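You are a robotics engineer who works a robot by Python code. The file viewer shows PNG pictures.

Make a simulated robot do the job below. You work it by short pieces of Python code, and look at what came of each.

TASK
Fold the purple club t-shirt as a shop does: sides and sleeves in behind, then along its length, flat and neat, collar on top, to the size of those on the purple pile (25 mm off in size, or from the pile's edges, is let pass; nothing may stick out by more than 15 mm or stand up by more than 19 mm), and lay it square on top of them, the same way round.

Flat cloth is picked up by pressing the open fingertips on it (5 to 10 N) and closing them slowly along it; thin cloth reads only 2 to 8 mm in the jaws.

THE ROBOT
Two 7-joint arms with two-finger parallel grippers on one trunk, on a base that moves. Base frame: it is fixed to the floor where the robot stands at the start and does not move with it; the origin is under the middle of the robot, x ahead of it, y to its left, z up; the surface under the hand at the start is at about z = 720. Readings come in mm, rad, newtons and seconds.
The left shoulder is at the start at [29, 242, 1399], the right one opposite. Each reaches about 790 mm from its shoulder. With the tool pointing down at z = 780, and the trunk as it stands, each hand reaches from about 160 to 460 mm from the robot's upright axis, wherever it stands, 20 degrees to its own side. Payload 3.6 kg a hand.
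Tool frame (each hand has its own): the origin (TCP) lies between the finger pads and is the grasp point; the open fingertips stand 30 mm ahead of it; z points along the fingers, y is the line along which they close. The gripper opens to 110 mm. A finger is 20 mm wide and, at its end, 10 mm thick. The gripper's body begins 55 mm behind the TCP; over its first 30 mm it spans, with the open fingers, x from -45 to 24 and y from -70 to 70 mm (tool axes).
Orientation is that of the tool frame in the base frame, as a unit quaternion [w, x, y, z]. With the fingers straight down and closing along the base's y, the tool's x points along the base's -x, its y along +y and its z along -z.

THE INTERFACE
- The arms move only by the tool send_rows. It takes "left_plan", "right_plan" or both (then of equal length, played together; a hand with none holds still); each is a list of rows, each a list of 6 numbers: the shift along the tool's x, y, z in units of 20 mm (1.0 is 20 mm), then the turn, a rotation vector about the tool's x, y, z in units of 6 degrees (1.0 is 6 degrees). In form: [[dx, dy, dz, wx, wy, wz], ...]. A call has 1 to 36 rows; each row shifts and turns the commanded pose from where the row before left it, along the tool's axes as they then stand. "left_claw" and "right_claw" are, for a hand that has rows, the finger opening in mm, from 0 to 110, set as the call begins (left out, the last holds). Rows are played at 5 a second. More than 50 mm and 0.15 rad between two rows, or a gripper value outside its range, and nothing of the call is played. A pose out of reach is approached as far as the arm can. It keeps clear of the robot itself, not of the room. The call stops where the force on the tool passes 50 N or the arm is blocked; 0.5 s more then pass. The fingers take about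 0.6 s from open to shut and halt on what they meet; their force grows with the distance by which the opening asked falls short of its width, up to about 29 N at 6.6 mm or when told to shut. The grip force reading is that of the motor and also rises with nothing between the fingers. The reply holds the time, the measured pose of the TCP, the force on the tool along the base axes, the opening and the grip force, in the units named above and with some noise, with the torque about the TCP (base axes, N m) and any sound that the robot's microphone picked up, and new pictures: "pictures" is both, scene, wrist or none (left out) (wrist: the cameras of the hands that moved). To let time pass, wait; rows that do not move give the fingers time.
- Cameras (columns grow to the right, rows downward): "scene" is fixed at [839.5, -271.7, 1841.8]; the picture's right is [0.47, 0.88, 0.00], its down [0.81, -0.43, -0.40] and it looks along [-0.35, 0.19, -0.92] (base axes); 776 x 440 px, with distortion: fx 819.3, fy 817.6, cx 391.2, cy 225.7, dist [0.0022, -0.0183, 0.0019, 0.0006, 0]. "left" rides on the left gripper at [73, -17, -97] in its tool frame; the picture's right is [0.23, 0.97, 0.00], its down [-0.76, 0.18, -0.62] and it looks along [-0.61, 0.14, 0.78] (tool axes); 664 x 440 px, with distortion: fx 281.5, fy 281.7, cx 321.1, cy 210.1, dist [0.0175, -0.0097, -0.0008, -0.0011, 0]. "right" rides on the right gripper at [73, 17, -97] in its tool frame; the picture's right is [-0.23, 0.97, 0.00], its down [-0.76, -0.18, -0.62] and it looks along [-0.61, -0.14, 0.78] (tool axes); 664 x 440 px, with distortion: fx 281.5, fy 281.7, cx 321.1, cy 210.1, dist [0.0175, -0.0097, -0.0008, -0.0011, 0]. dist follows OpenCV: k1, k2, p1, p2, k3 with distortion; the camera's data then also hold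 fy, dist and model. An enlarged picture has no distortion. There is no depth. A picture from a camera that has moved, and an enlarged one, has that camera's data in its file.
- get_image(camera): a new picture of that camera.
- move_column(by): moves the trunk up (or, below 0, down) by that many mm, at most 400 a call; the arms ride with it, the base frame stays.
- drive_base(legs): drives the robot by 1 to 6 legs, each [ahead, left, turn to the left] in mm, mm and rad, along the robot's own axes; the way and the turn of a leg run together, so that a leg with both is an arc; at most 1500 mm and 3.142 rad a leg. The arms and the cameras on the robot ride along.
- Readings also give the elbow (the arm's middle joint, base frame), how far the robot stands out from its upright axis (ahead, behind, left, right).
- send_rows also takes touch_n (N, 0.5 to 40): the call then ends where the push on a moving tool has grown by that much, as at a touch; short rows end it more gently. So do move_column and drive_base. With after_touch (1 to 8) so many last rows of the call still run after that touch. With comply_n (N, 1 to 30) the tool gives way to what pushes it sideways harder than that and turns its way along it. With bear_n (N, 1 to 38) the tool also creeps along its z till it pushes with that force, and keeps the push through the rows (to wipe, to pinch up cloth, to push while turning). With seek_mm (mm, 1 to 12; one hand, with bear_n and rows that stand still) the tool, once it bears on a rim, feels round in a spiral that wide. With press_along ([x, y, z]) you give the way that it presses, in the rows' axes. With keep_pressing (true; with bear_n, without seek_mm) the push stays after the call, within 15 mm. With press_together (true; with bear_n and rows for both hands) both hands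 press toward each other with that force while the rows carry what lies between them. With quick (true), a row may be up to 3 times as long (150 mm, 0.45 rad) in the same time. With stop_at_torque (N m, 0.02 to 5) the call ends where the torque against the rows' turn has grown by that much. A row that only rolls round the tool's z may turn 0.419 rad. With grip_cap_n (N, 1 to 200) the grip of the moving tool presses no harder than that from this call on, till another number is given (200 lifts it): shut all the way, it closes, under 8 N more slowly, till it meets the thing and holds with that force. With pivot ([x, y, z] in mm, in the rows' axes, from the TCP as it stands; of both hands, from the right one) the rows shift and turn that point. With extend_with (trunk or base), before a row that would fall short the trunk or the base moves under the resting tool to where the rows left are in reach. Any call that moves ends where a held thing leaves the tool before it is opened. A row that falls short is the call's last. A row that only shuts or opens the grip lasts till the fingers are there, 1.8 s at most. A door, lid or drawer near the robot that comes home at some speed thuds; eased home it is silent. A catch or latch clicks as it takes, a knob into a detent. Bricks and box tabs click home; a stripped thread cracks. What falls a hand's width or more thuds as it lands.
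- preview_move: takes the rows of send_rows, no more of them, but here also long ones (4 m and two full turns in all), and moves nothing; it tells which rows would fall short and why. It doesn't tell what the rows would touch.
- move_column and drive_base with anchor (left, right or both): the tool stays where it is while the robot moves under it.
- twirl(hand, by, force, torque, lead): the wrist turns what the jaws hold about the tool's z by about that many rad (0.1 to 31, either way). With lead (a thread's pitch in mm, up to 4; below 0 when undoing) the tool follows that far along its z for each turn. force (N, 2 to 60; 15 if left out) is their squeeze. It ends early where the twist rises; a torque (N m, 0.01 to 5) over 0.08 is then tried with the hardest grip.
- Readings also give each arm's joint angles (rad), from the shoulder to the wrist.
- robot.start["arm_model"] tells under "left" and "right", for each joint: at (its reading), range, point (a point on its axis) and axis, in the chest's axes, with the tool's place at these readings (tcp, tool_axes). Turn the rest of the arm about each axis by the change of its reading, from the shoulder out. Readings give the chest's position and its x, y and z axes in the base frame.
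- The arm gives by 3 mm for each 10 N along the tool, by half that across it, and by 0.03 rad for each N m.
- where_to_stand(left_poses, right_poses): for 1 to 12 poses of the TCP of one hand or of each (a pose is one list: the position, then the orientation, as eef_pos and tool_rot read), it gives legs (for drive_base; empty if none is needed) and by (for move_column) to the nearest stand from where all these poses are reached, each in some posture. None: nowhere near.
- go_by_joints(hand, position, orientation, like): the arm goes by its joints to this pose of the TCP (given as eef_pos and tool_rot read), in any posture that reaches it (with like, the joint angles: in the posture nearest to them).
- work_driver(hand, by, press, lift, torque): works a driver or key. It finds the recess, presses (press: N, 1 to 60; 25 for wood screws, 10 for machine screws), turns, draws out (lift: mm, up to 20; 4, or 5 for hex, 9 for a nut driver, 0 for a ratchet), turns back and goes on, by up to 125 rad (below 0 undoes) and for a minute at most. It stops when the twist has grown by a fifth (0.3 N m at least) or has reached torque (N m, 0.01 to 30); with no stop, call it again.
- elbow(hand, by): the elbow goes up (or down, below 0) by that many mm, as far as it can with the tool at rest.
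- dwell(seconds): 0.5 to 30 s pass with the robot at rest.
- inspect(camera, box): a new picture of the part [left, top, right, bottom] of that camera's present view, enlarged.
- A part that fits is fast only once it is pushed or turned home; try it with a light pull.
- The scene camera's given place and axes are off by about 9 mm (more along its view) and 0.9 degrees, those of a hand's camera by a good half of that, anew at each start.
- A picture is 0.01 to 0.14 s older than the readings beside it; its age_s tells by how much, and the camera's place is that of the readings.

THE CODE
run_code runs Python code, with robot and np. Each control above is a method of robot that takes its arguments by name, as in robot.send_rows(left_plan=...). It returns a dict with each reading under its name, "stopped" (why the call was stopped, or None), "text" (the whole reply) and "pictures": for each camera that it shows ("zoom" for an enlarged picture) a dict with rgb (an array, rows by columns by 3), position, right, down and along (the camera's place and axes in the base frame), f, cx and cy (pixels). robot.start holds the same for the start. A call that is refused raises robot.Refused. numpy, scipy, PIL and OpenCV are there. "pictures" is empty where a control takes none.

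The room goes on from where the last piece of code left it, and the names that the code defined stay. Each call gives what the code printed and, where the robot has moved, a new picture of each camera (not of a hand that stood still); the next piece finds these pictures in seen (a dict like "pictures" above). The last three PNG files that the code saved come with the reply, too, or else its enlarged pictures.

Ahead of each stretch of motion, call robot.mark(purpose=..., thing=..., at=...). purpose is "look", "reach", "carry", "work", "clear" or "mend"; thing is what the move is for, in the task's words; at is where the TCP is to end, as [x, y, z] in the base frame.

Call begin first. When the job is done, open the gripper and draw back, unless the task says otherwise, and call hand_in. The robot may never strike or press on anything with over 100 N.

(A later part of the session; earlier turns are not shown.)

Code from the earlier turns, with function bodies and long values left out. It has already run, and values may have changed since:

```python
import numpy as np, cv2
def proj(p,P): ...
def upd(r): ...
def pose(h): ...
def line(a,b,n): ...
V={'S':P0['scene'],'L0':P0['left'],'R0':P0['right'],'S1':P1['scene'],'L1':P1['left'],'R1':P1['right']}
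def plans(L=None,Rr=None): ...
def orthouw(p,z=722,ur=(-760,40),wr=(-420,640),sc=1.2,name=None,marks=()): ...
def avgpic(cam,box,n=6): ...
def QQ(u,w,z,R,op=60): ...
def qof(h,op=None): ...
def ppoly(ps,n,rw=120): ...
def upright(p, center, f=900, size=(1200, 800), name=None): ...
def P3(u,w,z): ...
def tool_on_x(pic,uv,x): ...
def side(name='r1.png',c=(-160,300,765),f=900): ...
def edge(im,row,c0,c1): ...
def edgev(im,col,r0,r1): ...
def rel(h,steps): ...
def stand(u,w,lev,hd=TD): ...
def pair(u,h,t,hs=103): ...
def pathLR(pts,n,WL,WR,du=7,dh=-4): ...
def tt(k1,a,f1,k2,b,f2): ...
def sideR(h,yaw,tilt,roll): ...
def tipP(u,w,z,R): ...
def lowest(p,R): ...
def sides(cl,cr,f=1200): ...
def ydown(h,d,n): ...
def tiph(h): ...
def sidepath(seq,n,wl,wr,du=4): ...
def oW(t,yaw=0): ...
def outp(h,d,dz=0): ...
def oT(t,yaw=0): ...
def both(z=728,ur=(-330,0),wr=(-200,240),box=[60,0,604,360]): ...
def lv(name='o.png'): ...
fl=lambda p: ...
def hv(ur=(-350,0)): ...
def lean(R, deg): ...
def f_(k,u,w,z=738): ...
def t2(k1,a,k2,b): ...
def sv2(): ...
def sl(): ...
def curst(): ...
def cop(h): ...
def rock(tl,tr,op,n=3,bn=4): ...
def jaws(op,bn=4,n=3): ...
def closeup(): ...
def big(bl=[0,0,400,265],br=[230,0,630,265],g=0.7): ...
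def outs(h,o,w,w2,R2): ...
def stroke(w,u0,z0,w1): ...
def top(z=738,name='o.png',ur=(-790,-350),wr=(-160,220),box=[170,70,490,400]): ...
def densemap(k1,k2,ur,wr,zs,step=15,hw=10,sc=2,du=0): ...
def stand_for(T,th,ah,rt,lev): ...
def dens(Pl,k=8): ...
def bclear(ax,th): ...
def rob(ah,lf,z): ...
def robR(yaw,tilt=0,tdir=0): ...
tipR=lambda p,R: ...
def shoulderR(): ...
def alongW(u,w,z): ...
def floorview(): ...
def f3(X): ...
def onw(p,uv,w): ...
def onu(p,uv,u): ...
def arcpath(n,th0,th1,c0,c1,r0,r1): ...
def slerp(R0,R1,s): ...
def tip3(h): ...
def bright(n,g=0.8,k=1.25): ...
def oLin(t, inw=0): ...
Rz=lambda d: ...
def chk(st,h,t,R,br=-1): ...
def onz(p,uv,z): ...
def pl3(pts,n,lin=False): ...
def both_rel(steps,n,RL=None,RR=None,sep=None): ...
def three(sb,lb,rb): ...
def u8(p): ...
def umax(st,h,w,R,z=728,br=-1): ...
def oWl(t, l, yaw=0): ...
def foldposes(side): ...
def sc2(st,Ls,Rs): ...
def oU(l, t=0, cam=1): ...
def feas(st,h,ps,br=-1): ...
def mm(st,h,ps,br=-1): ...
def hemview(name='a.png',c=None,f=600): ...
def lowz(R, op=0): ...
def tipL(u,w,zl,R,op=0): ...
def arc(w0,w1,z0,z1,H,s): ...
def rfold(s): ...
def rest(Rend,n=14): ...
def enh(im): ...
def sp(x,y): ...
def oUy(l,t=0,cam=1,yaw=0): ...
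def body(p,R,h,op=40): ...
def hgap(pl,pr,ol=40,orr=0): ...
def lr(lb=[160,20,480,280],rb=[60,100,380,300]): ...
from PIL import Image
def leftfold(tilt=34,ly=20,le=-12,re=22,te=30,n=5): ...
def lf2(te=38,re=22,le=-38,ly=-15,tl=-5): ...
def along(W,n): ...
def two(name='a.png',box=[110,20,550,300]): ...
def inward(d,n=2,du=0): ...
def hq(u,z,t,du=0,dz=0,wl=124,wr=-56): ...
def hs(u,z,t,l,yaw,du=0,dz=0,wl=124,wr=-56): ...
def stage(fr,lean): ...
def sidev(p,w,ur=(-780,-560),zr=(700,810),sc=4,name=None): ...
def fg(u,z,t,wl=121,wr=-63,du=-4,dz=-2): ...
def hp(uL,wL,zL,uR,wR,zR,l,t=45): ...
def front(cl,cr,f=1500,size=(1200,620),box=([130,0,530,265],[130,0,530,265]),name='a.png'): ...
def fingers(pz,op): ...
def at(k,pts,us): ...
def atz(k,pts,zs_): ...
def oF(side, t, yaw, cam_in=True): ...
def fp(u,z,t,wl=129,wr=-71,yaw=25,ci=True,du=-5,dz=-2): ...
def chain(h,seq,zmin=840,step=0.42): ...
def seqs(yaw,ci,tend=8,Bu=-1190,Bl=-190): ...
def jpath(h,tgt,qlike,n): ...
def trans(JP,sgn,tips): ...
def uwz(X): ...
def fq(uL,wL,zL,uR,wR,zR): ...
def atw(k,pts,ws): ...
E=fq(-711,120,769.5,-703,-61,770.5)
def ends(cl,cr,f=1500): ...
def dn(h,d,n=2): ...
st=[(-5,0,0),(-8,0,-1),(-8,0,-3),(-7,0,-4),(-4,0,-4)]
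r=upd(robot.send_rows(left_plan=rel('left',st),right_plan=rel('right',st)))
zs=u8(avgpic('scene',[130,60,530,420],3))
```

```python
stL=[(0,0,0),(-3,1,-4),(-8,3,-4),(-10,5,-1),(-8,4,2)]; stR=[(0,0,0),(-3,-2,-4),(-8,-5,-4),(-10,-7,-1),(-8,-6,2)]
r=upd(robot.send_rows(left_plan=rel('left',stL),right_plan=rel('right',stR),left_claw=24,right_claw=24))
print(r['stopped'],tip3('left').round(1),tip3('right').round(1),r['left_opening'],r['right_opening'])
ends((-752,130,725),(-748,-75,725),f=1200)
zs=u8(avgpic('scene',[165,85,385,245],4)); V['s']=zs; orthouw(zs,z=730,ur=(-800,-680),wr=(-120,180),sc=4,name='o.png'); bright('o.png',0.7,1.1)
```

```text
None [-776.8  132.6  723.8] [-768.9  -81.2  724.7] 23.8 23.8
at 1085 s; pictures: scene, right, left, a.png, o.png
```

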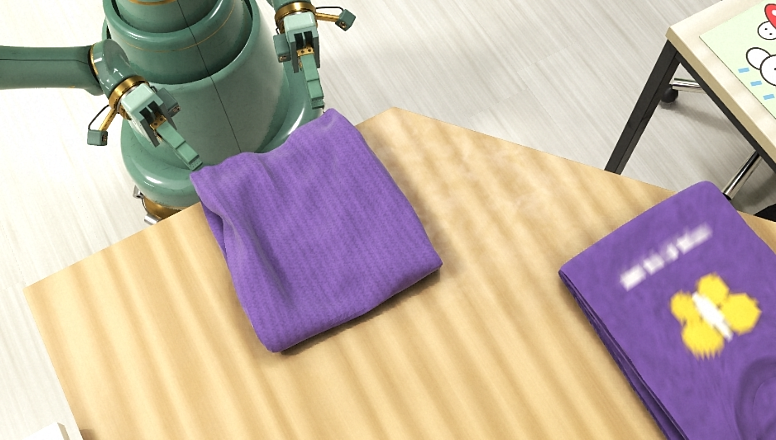

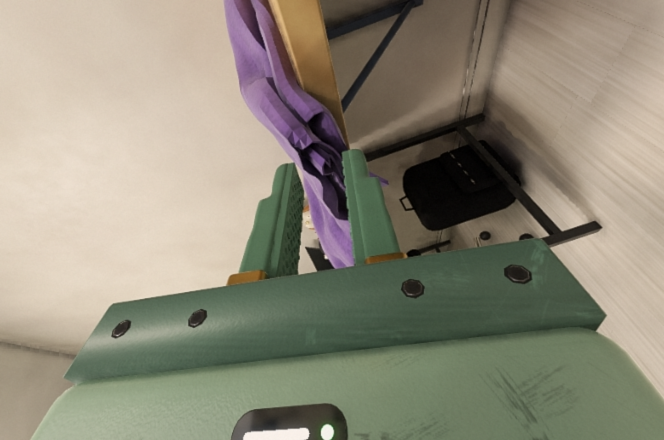

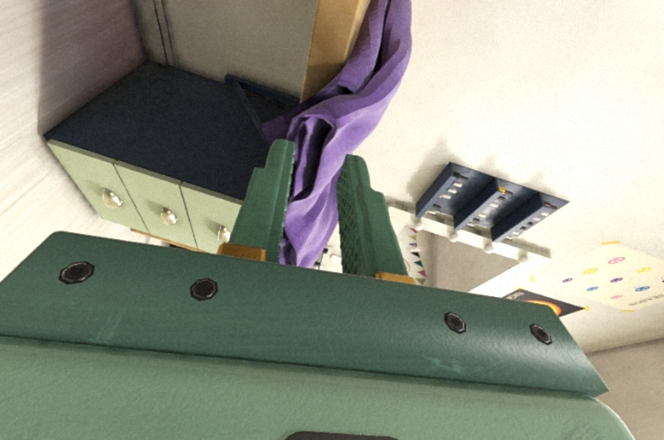

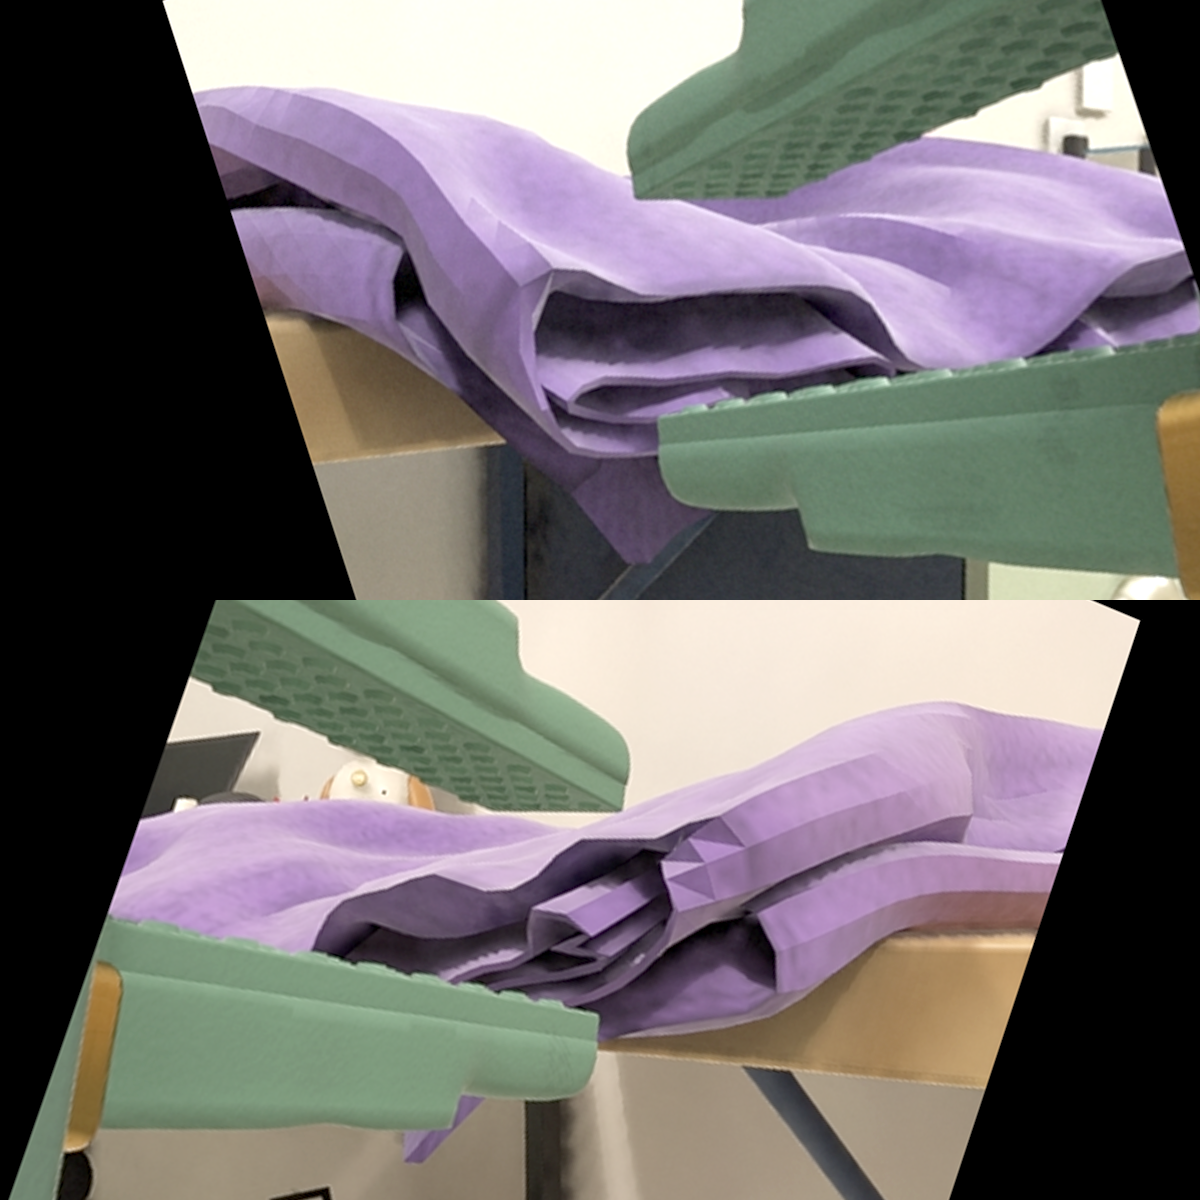

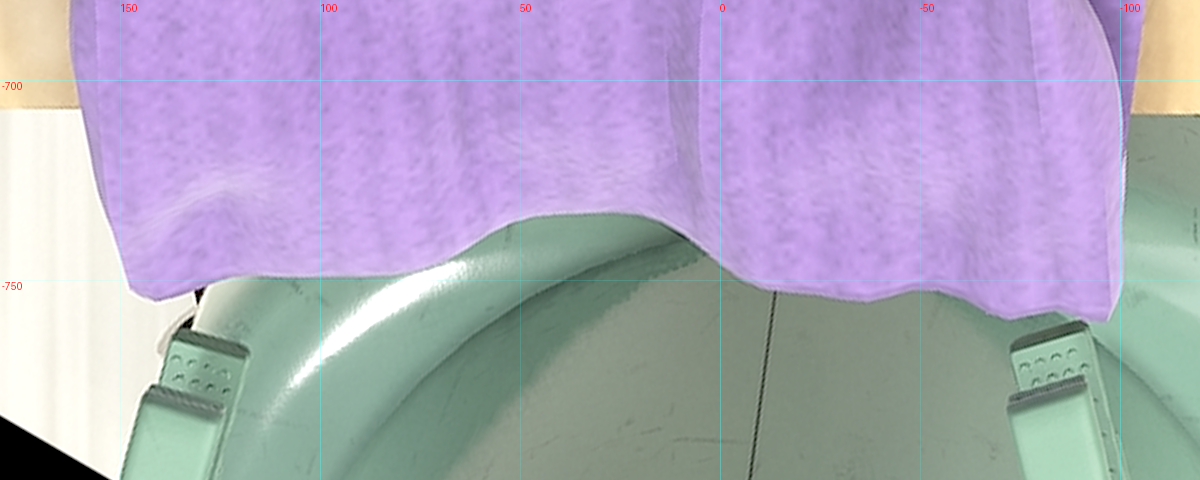

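```python
print('hem L'); atw('L',[(530,285),(550,430),(580,455)],(138,143,148))
print('chest L'); atw('L',[(395,245),(395,320)],(152,157)); atw('L',[(460,395)],(140,145)); atw('L',[(575,490)],(122,127)); atw('L',[(630,562)],(108,112))
print('hem R'); atw('R',[(700,222),(668,310),(665,355),(600,400)],(-80,-88,-96))
print('chest R'); atw('R',[(758,312),(778,392)],(-96,-100)); atw('R',[(620,438)],(-70,-78)); atw('R',[(410,562)],(-38,-43))
for nm,k,q,uwp in (('L top','L',(530,285),(-754,147)),('R top','R',(668,265),(-760,-96))):
    px=proj(V['s'],P3(uwp[0],uwp[1],730)[None])[0]; print(nm,tt(k,q,1,'s',px,1))
```

```text
hem L
L (530, 285) [[-747.0, 138.0, 727.0], [-754.0, 143.0, 727.0], [-761.0, 148.0, 727.0]]
L (550, 430) [[-751.0, 138.0, 708.0], [-758.0, 143.0, 709.0], [-765.0, 148.0, 710.0]]
L (580, 455) [[-758.0, 138.0, 705.0], [-765.0, 143.0, 707.0], [-771.0, 148.0, 708.0]]
chest L
L (395, 245) [[-735.0, 152.0, 732.0], [-744.0, 157.0, 732.0]]
L (395, 320) [[-735.0, 152.0, 722.0], [-744.0, 157.0, 723.0]]
L (460, 395) [[-732.0, 140.0, 711.0], [-740.0, 145.0, 712.0]]
L (575, 490) [[-736.0, 122.0, 696.0], [-742.0, 127.0, 697.0]]
L (630, 562) [[-732.0, 108.0, 682.0], [-737.0, 112.0, 684.0]]
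hem R
R (700, 222) [[-731.0, -80.0, 737.0], [-742.0, -88.0, 736.0], [-752.0, -96.0, 735.0]]
R (668, 310) [[-739.0, -80.0, 724.0], [-749.0, -88.0, 724.0], [-759.0, -96.0, 724.0]]
R (665, 355) [[-740.0, -80.0, 717.0], [-749.0, -88.0, 718.0], [-759.0, -96.0, 718.0]]
R (600, 400) [[-754.0, -80.0, 711.0], [-762.0, -88.0, 713.0], [-771.0, -96.0, 714.0]]
chest R
R (758, 312) [[-739.0, -96.0, 723.0], [-745.0, -100.0, 723.0]]
R (778, 392) [[-735.0, -96.0, 712.0], [-741.0, -100.0, 713.0]]
R (620, 438) [[-738.0, -70.0, 704.0], [-747.0, -78.0, 706.0]]
R (410, 562) [[-752.0, -38.0, 683.0], [-756.0, -43.0, 685.0]]
L top ([-756.8, 146.6, 726.9], [[-11.3, 1.7], [-2.5, -0.4]])
R top ([-759.9, -96.3, 729.5], [[-3.6, -1.4], [-0.3, 0.8]])
at 1085 s; pictures: none, as the robot has not moved
```

```python
robot.mark(purpose="work",thing="hem of the purple club t-shirt: push it back level with the shoulders",at=[float(x) for x in fq(-718,138,755,-722,-86,755)[0][0]])
Wp=[fq(-768,139,723,-765,-88,726),fq(-741,140,723,-743.5,-89,726)]
L=ppoly([pose('left')]+[w[0] for w in Wp],6); Rr=ppoly([pose('right')]+[w[1] for w in Wp],6)
E=fq(-743,140,748,-745,-89,750)
L+=line(L[-1],E[0],4); Rr+=line(Rr[-1],E[1],4)
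r=upd(robot.send_rows(**plans(L,Rr),left_claw=44,right_claw=44))
print(r['stopped'],tip3('left').round(1),tip3('right').round(1),r['left_opening'],r['right_opening'])
ends((-750,138,735),(-750,-87,735),f=1200)
```

```text
None [-742.7  140.4  747.3] [-744.3  -89.3  749.2] 43.8 43.8
at 1088 s; pictures: scene, right, left, a.png
```

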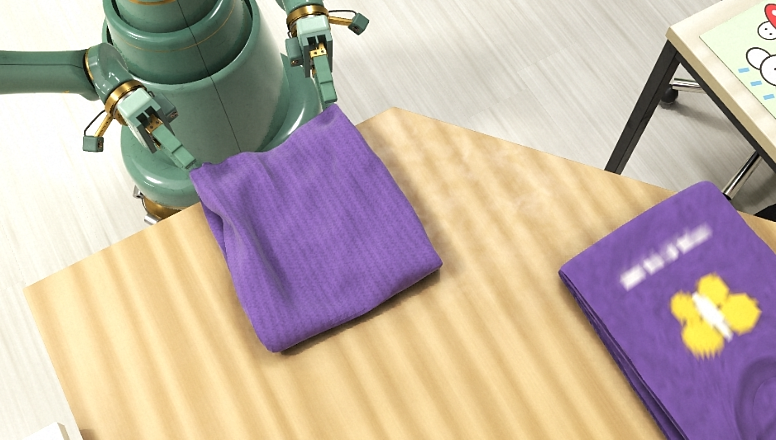

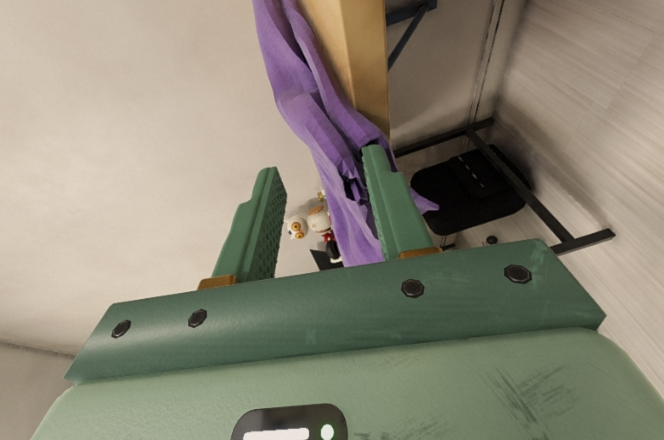

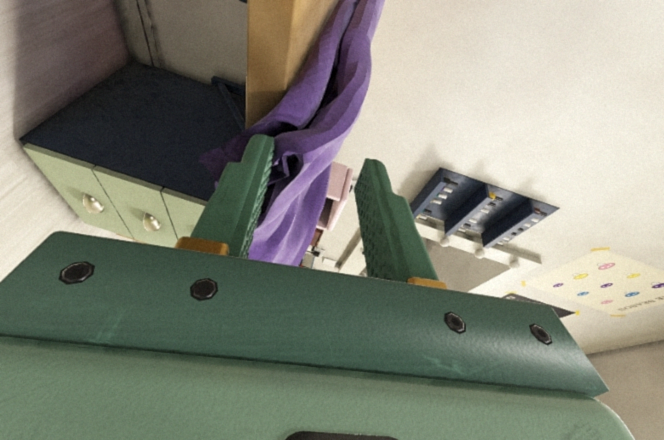

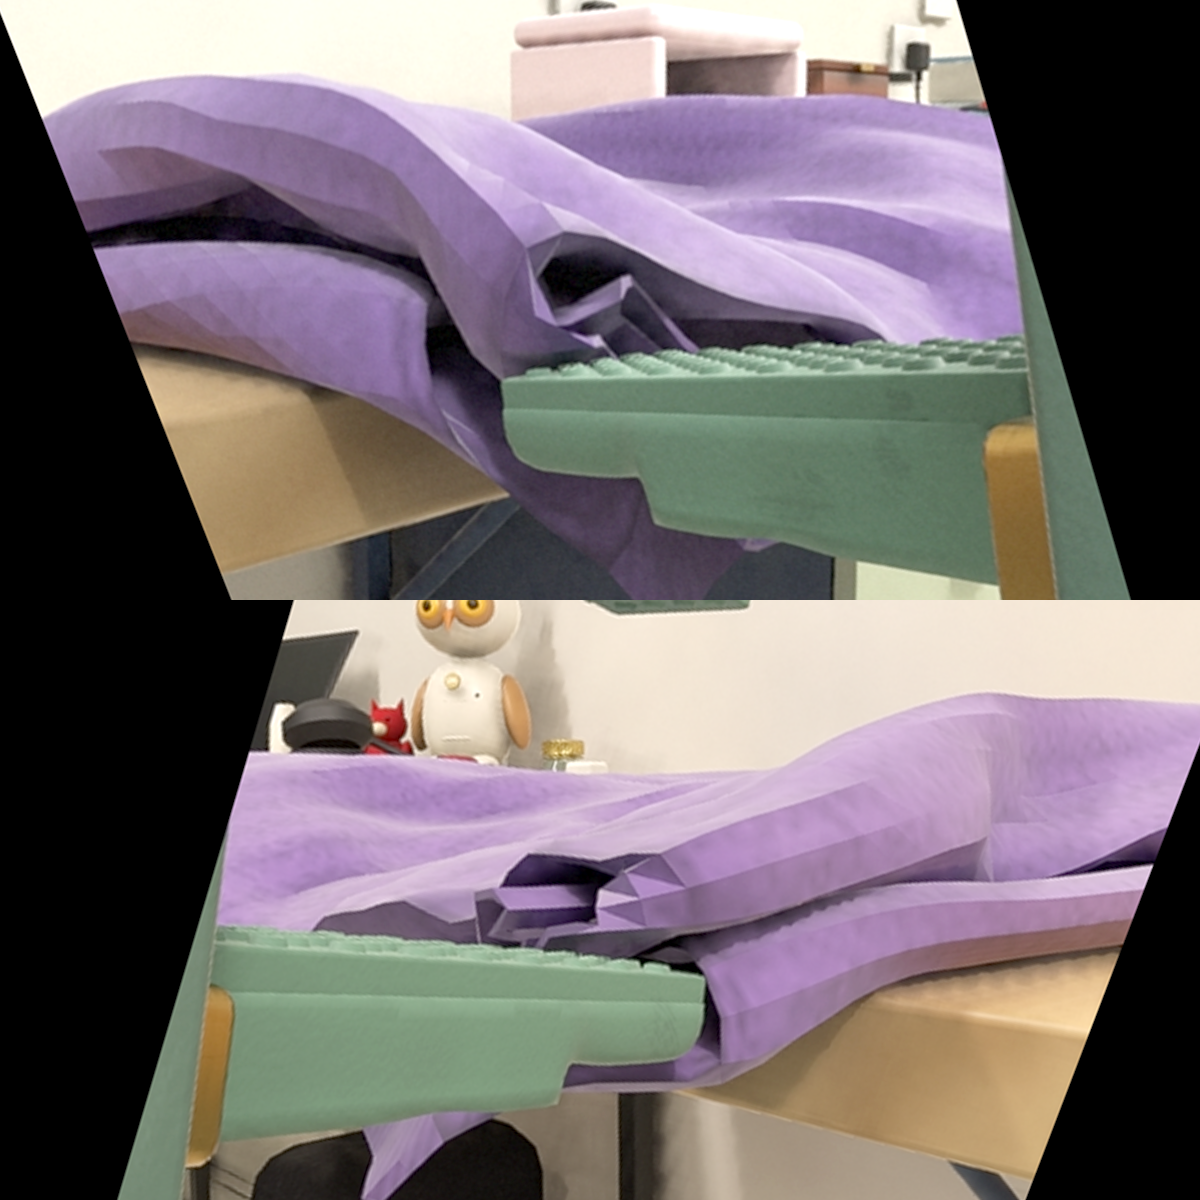

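```python
r=upd(robot.send_rows(left_plan=dn('left',4)+[[0]*6]*4,right_plan=dn('right',4)+[[0]*6]*4,left_claw=0,right_claw=0))
print(r['stopped'],tip3('left').round(1),tip3('right').round(1),r['left_opening'],r['right_opening'])
if min(r['left_opening'],r['right_opening'])>2.5:
    Wp=[fq(-738,140.5,754,-741,-89.5,755),fq(-718,142,755,-724,-90,756)]
    L=ppoly([pose('left')]+[w[0] for w in Wp],6); Rr=ppoly([pose('right')]+[w[1] for w in Wp],6)
    r=upd(robot.send_rows(**plans(L,Rr)))
    print(r['stopped'],tip3('left').round(1),tip3('right').round(1),r['left_opening'],r['right_opening'],r['left_wrist_force'],r['right_wrist_force'])
ends((-725,140,738),(-730,-89,738),f=900)
zs=u8(avgpic('scene',[130,60,530,420],3)); orthouw(zs,z=742,ur=(-810,-380),wr=(-180,240),sc=2,name='o.png')
```

```text
None [-743.2  140.7  744.1] [-745.   -89.2  745.4] 3.7 3.0
None [-718.8  142.2  754.6] [-724.6  -89.9  756. ] 3.7 3.0 [-0.5, 0.0, -0.5] [-1.1, 0.1, 0.1]
at 1092 s; pictures: scene, right, left, a.png, o.png
```

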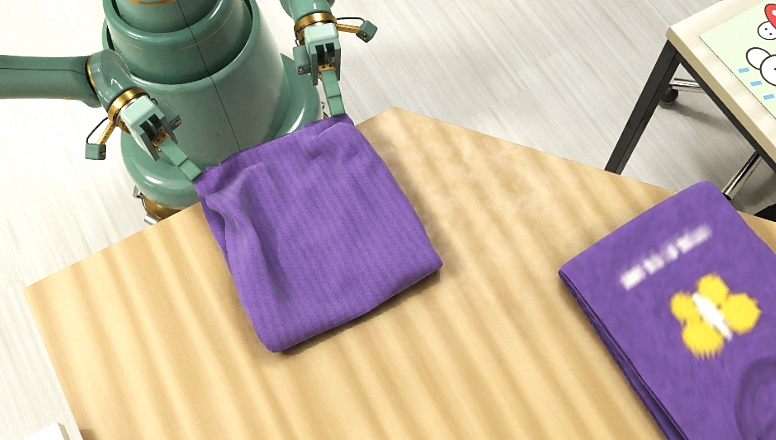

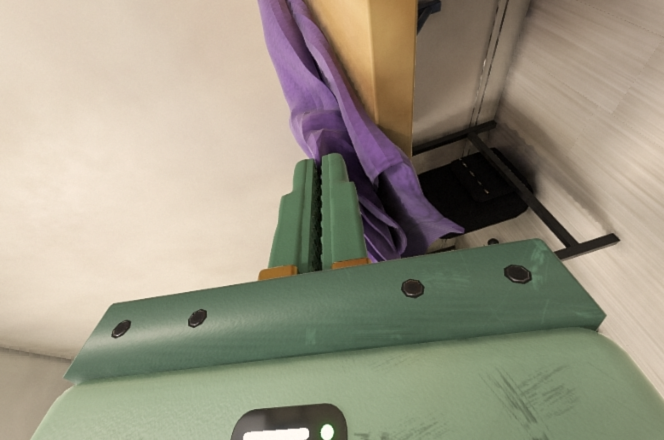

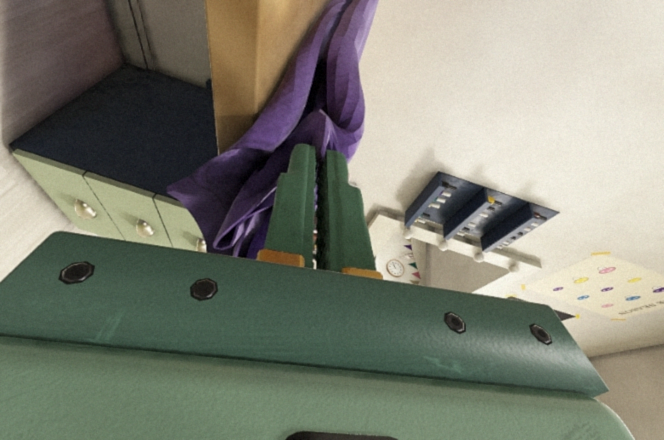

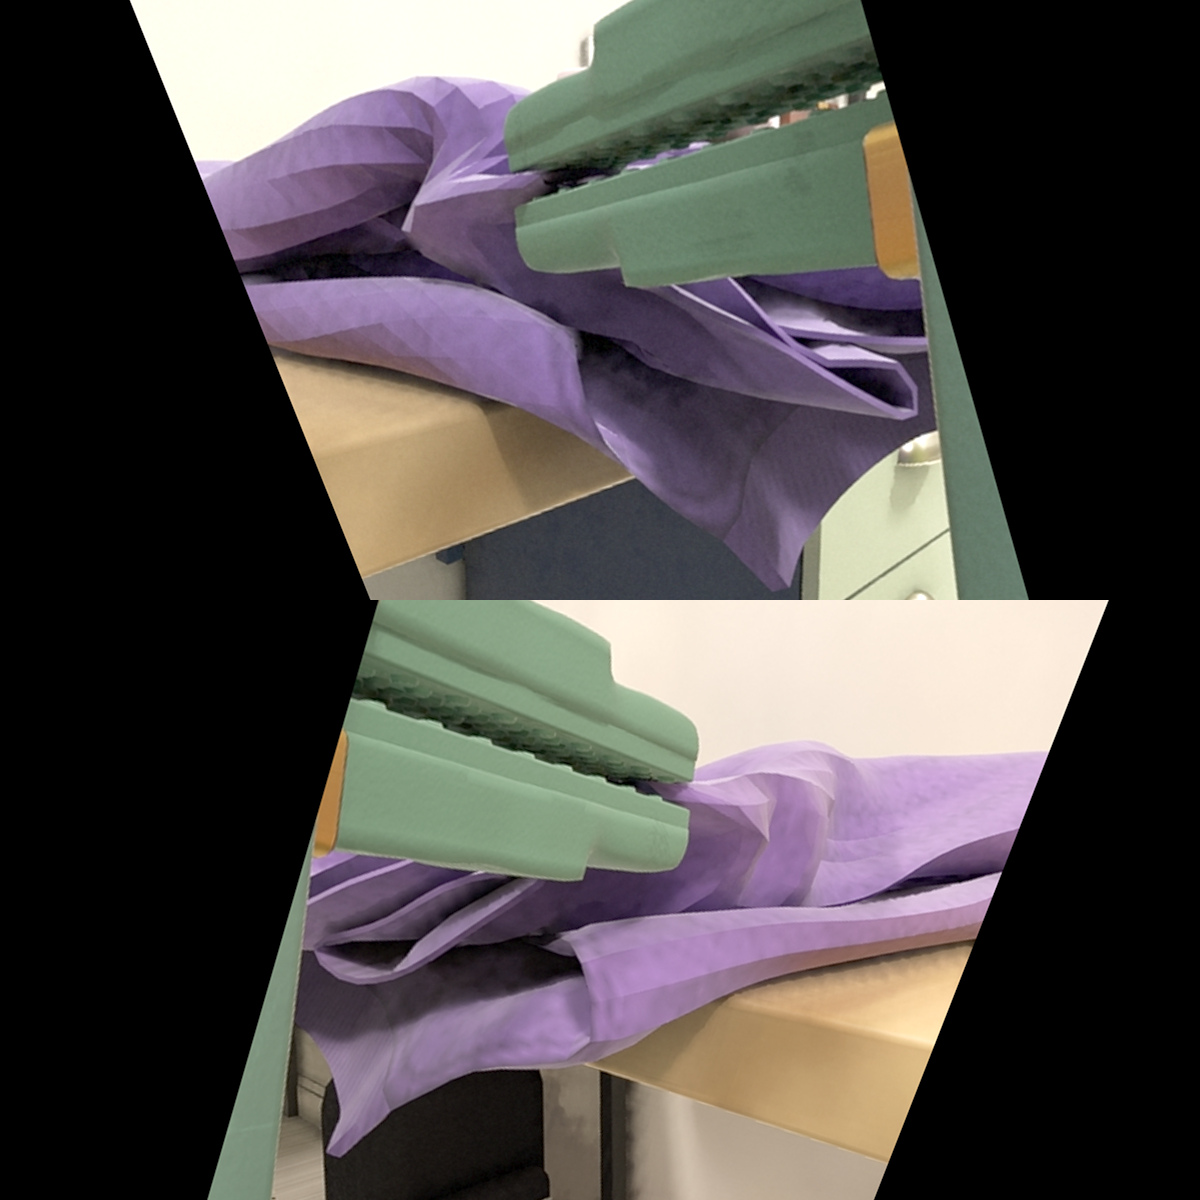

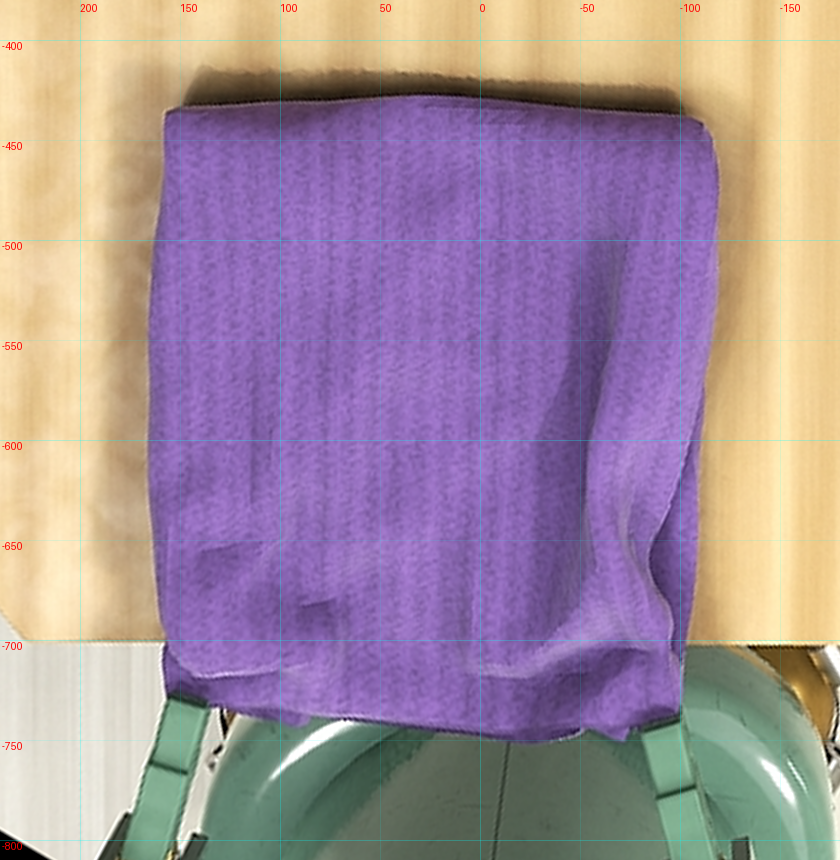

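```python
Wp=[fq(-738,141,752,-740,-89.5,753),fq(-748,140.5,738,-748,-89,739)]
L=ppoly([pose('left')]+[w[0] for w in Wp],6); Rr=ppoly([pose('right')]+[w[1] for w in Wp],6)
r=upd(robot.send_rows(**plans(L,Rr))); print(r['stopped'],tip3('left').round(1),tip3('right').round(1))
robot.mark(purpose="reach",thing="purple club t-shirt: both shoulder corners, all layers",at=[float(x) for x in fq(-718,135,733,-713,-78,734)[0][0]])
# open: the lower finger drops away below the hem; then it passes under the drooping shoulder
Wp=[fq(-756,139,738,-756,-86,739),fq(-764,137,734,-764,-82,736)]
L=ppoly([pose('left')]+[w[0] for w in Wp],4); Rr=ppoly([pose('right')]+[w[1] for w in Wp],4)
r=upd(robot.send_rows(**plans(L,Rr),left_claw=96,right_claw=96)); print(r['stopped'],tip3('left').round(1),tip3('right').round(1),r['left_opening'],r['right_opening'])
ends((-745,135,722),(-745,-78,722),f=900)
zs=u8(avgpic('scene',[130,60,530,420],3)); orthouw(zs,z=742,ur=(-810,-380),wr=(-180,240),sc=2,name='o.png')
```

```text
None [-747.3  140.5  738. ] [-748.1  -88.2  739.3]
None [-764.6  137.   734.3] [-763.9  -82.8  735.7] 96.0 95.7
at 1095 s; pictures: scene, right, left, a.png, o.png
```

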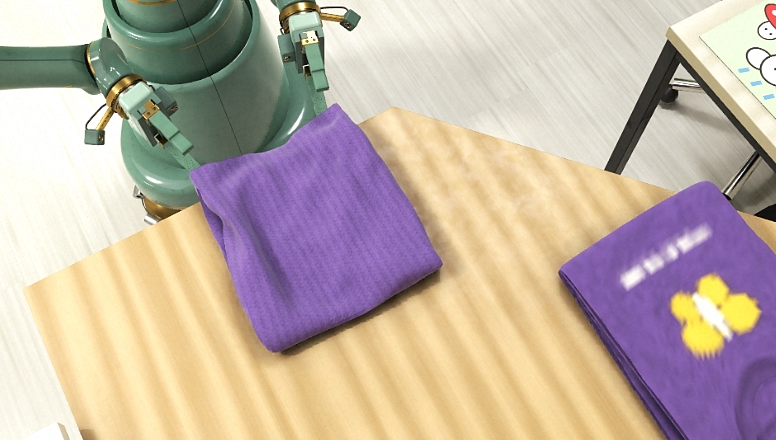

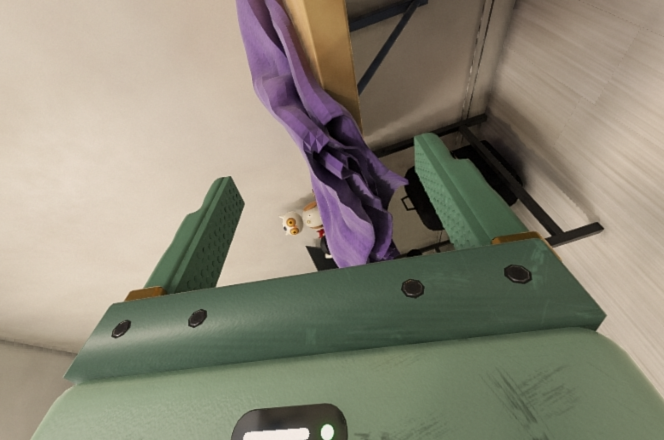

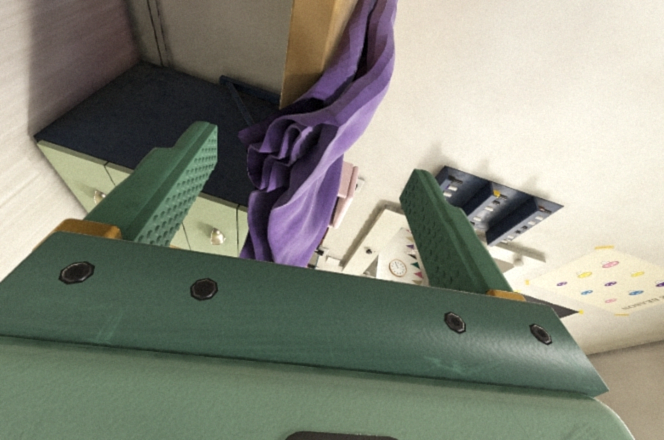

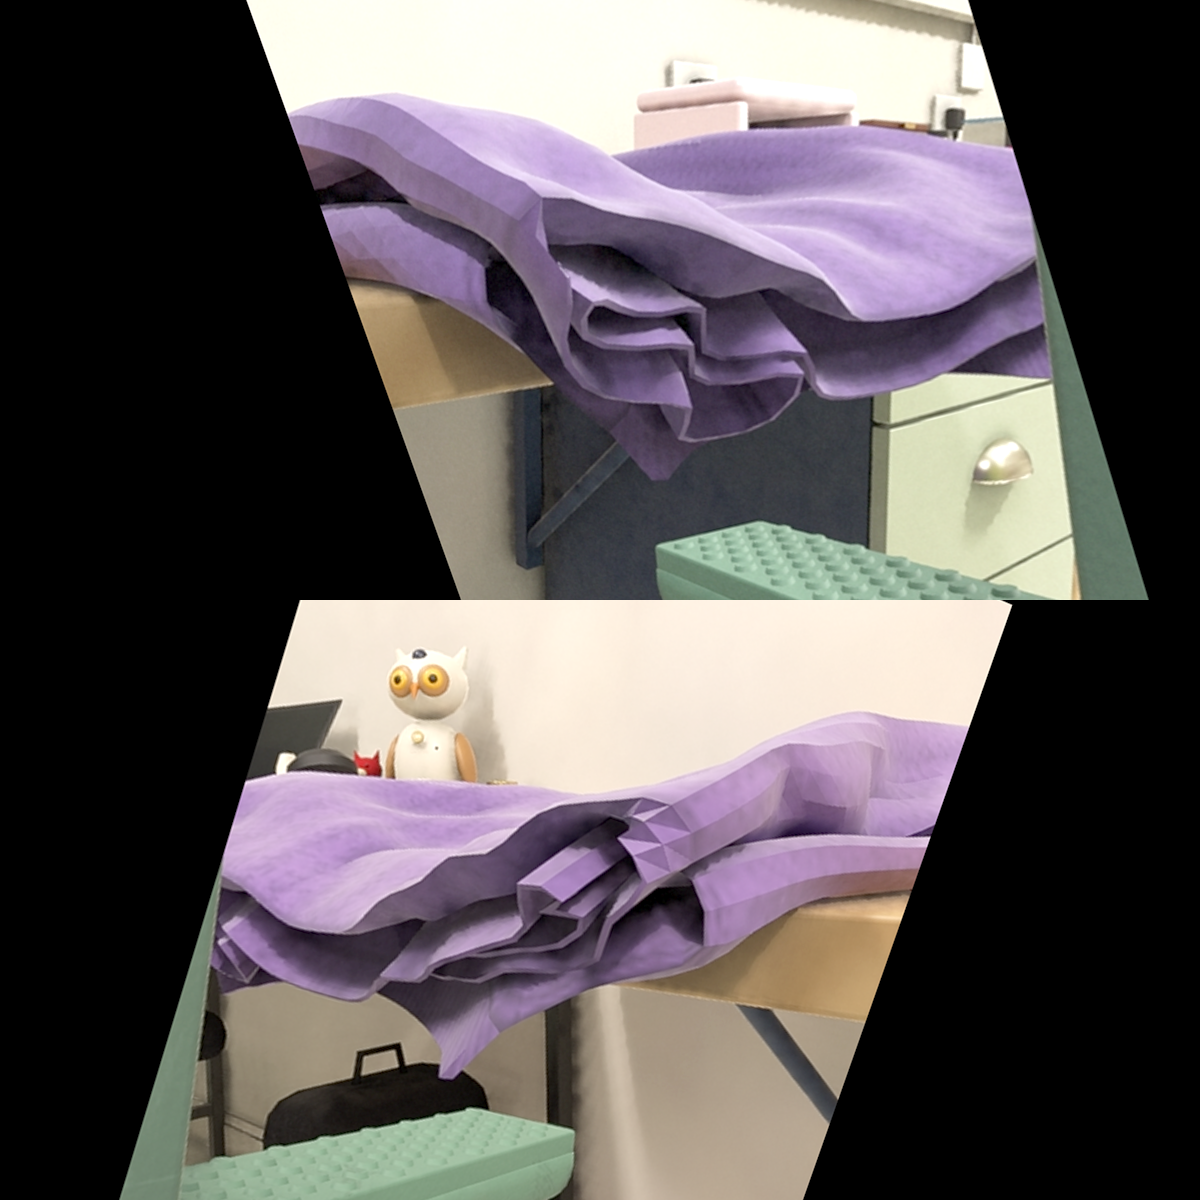

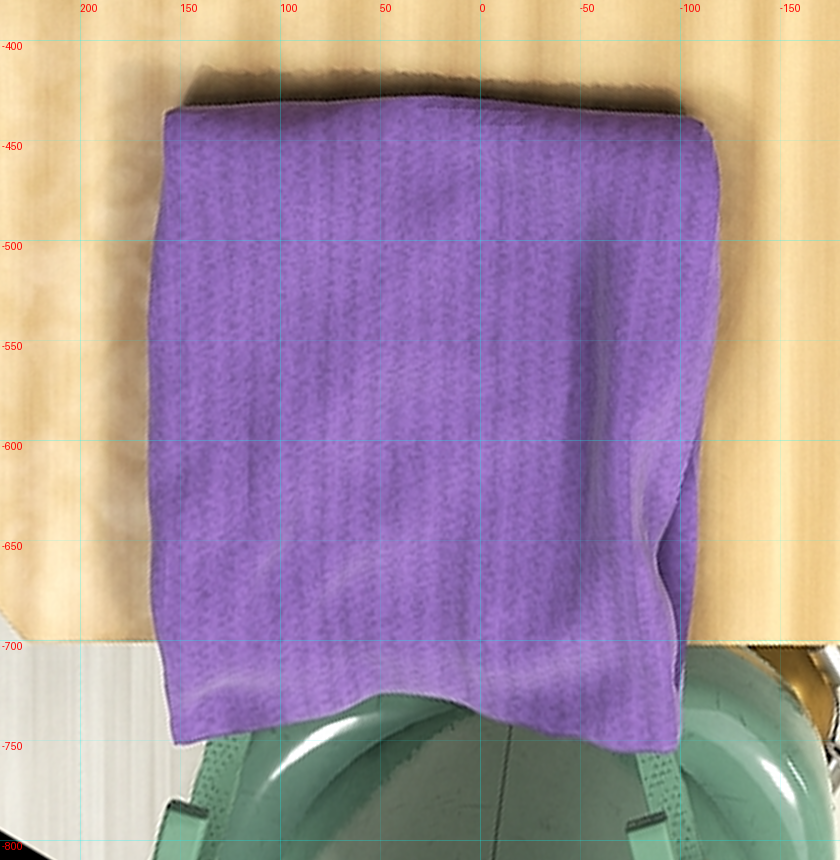

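```python
Wp=[fq(-748,136,729,-746,-80,733),fq(-710,130,729,-705.5,-73,733)]
L=ppoly([pose('left')]+[w[0] for w in Wp],7); Rr=ppoly([pose('right')]+[w[1] for w in Wp],7)
r=upd(robot.send_rows(**plans(L,Rr),touch_n=4)); print(r['stopped'],tip3('left').round(1),tip3('right').round(1))
if not r['stopped']:
    Wp=[fq(-711,130,742,-706,-73,746),fq(-715,130,755,-710,-73,758),fq(-716,130,768,-711,-73,769)]
    L=ppoly([pose('left')]+[w[0] for w in Wp],7); Rr=ppoly([pose('right')]+[w[1] for w in Wp],7)
    r=upd(robot.send_rows(**plans(L,Rr))); print(r['stopped'],tip3('left').round(1),tip3('right').round(1),r['left_wrist_force'],r['right_wrist_force'])
def ends2(cl,cr,f=1200):
    V['l2']=u8(avgpic('left',[130,50,350,275],3)); V['r2']=u8(avgpic('right',[290,50,510,275],3))
    V['L']=upright(V['l2'],P3(*cl),f=f,size=(1200,600)); V['R']=upright(V['r2'],P3(*cr),f=f,size=(1200,600))
    Image.fromarray(np.vstack([V['L']['rgb'],V['R']['rgb']])).save('a.png'); bright('a.png',0.85,1.1)
ends2((-742,135,735),(-738,-78,735),f=1100)
```

```text
None [-709.5  129.4  729.3] [-705.   -72.9  732.6]
None [-716.3  130.1  767.9] [-711.2  -73.1  768.9] [-0.2, 0.1, -0.6] [-1.0, 0.2, -0.1]
at 1100 s; pictures: scene, right, left, a.png
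```

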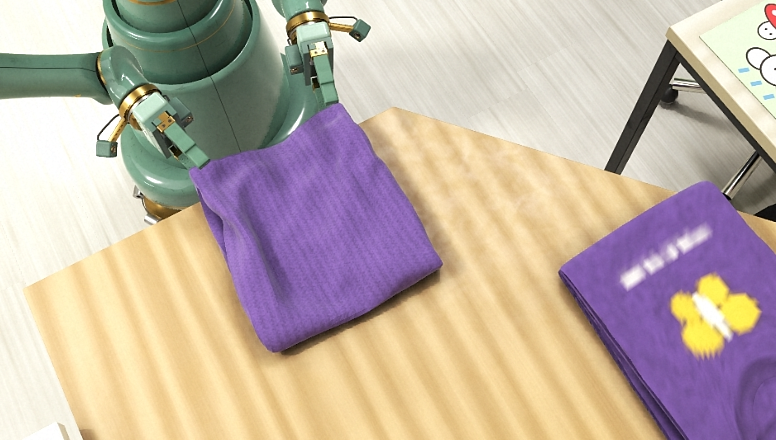

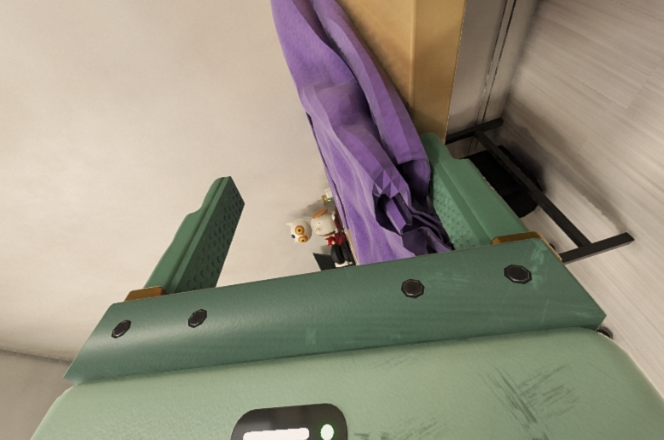

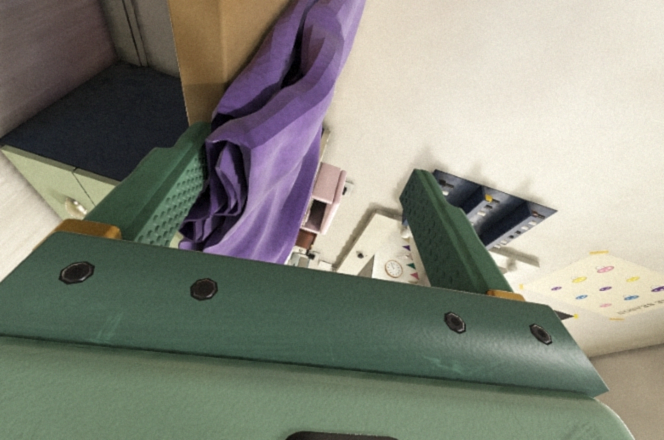

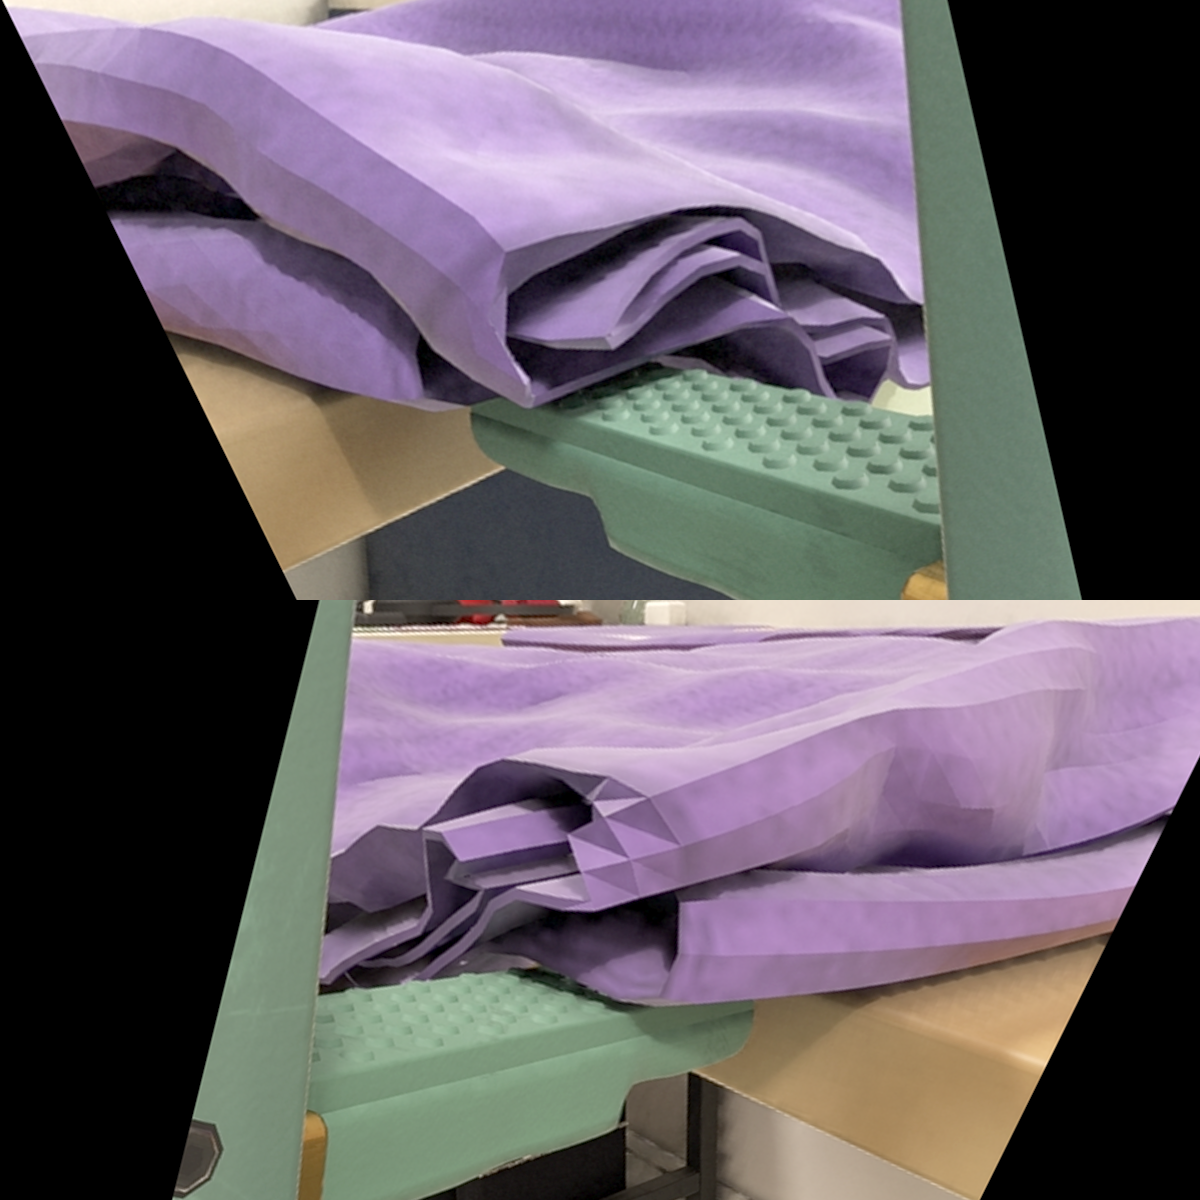

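```python
robot.mark(purpose="work",thing="purple club t-shirt: grip the open end, all layers",at=[float(x) for x in fq(-721,130,736,-716,-73,737)[0][0]])
for op,d in ((68,10),(42,10),(20,8),(0,5)):
    ex=[[0]*6]*(3 if op==0 else 0)
    r=upd(robot.send_rows(left_plan=dn('left',d)+ex,right_plan=dn('right',d)+ex,left_claw=op,right_claw=op,grip_cap_n=200))
    print(r['stopped'],tip3('left').round(1),tip3('right').round(1),r['left_opening'],r['right_opening'],r['left_grip_force'],r['right_grip_force'],r['left_wrist_force'],r['right_wrist_force'])
ends((-735,135,736),(-730,-78,736),f=1000)
zs=u8(avgpic('scene',[130,60,530,420],3)); orthouw(zs,z=742,ur=(-810,-380),wr=(-180,240),sc=2,name='o.png')
```

```text
None [-717.8  129.8  757.7] [-712.7  -73.1  759.6] 68.0 67.7 0.1 0.1 [-0.2, 0.0, -0.4] [-1.0, 0.2, 0.0]
None [-720.1  130.3  748.2] [-714.4  -72.8  749.7] 42.1 41.8 0.0 0.0 [-0.2, 0.0, -0.5] [-0.9, 0.2, 0.1]
None [-721.1  130.7  740.3] [-716.6  -72.2  741.7] 20.2 19.7 0.2 0.2 [0.0, 0.1, -0.5] [-1.0, 0.1, 0.0]
None [-721.8  130.5  734.5] [-716.7  -73.   736.8] 6.6 7.8 23.6 19.5 [-0.1, 0.0, -0.4] [-0.6, 0.2, 0.2]
at 1104 s; pictures: scene, right, left, a.png, o.png
```

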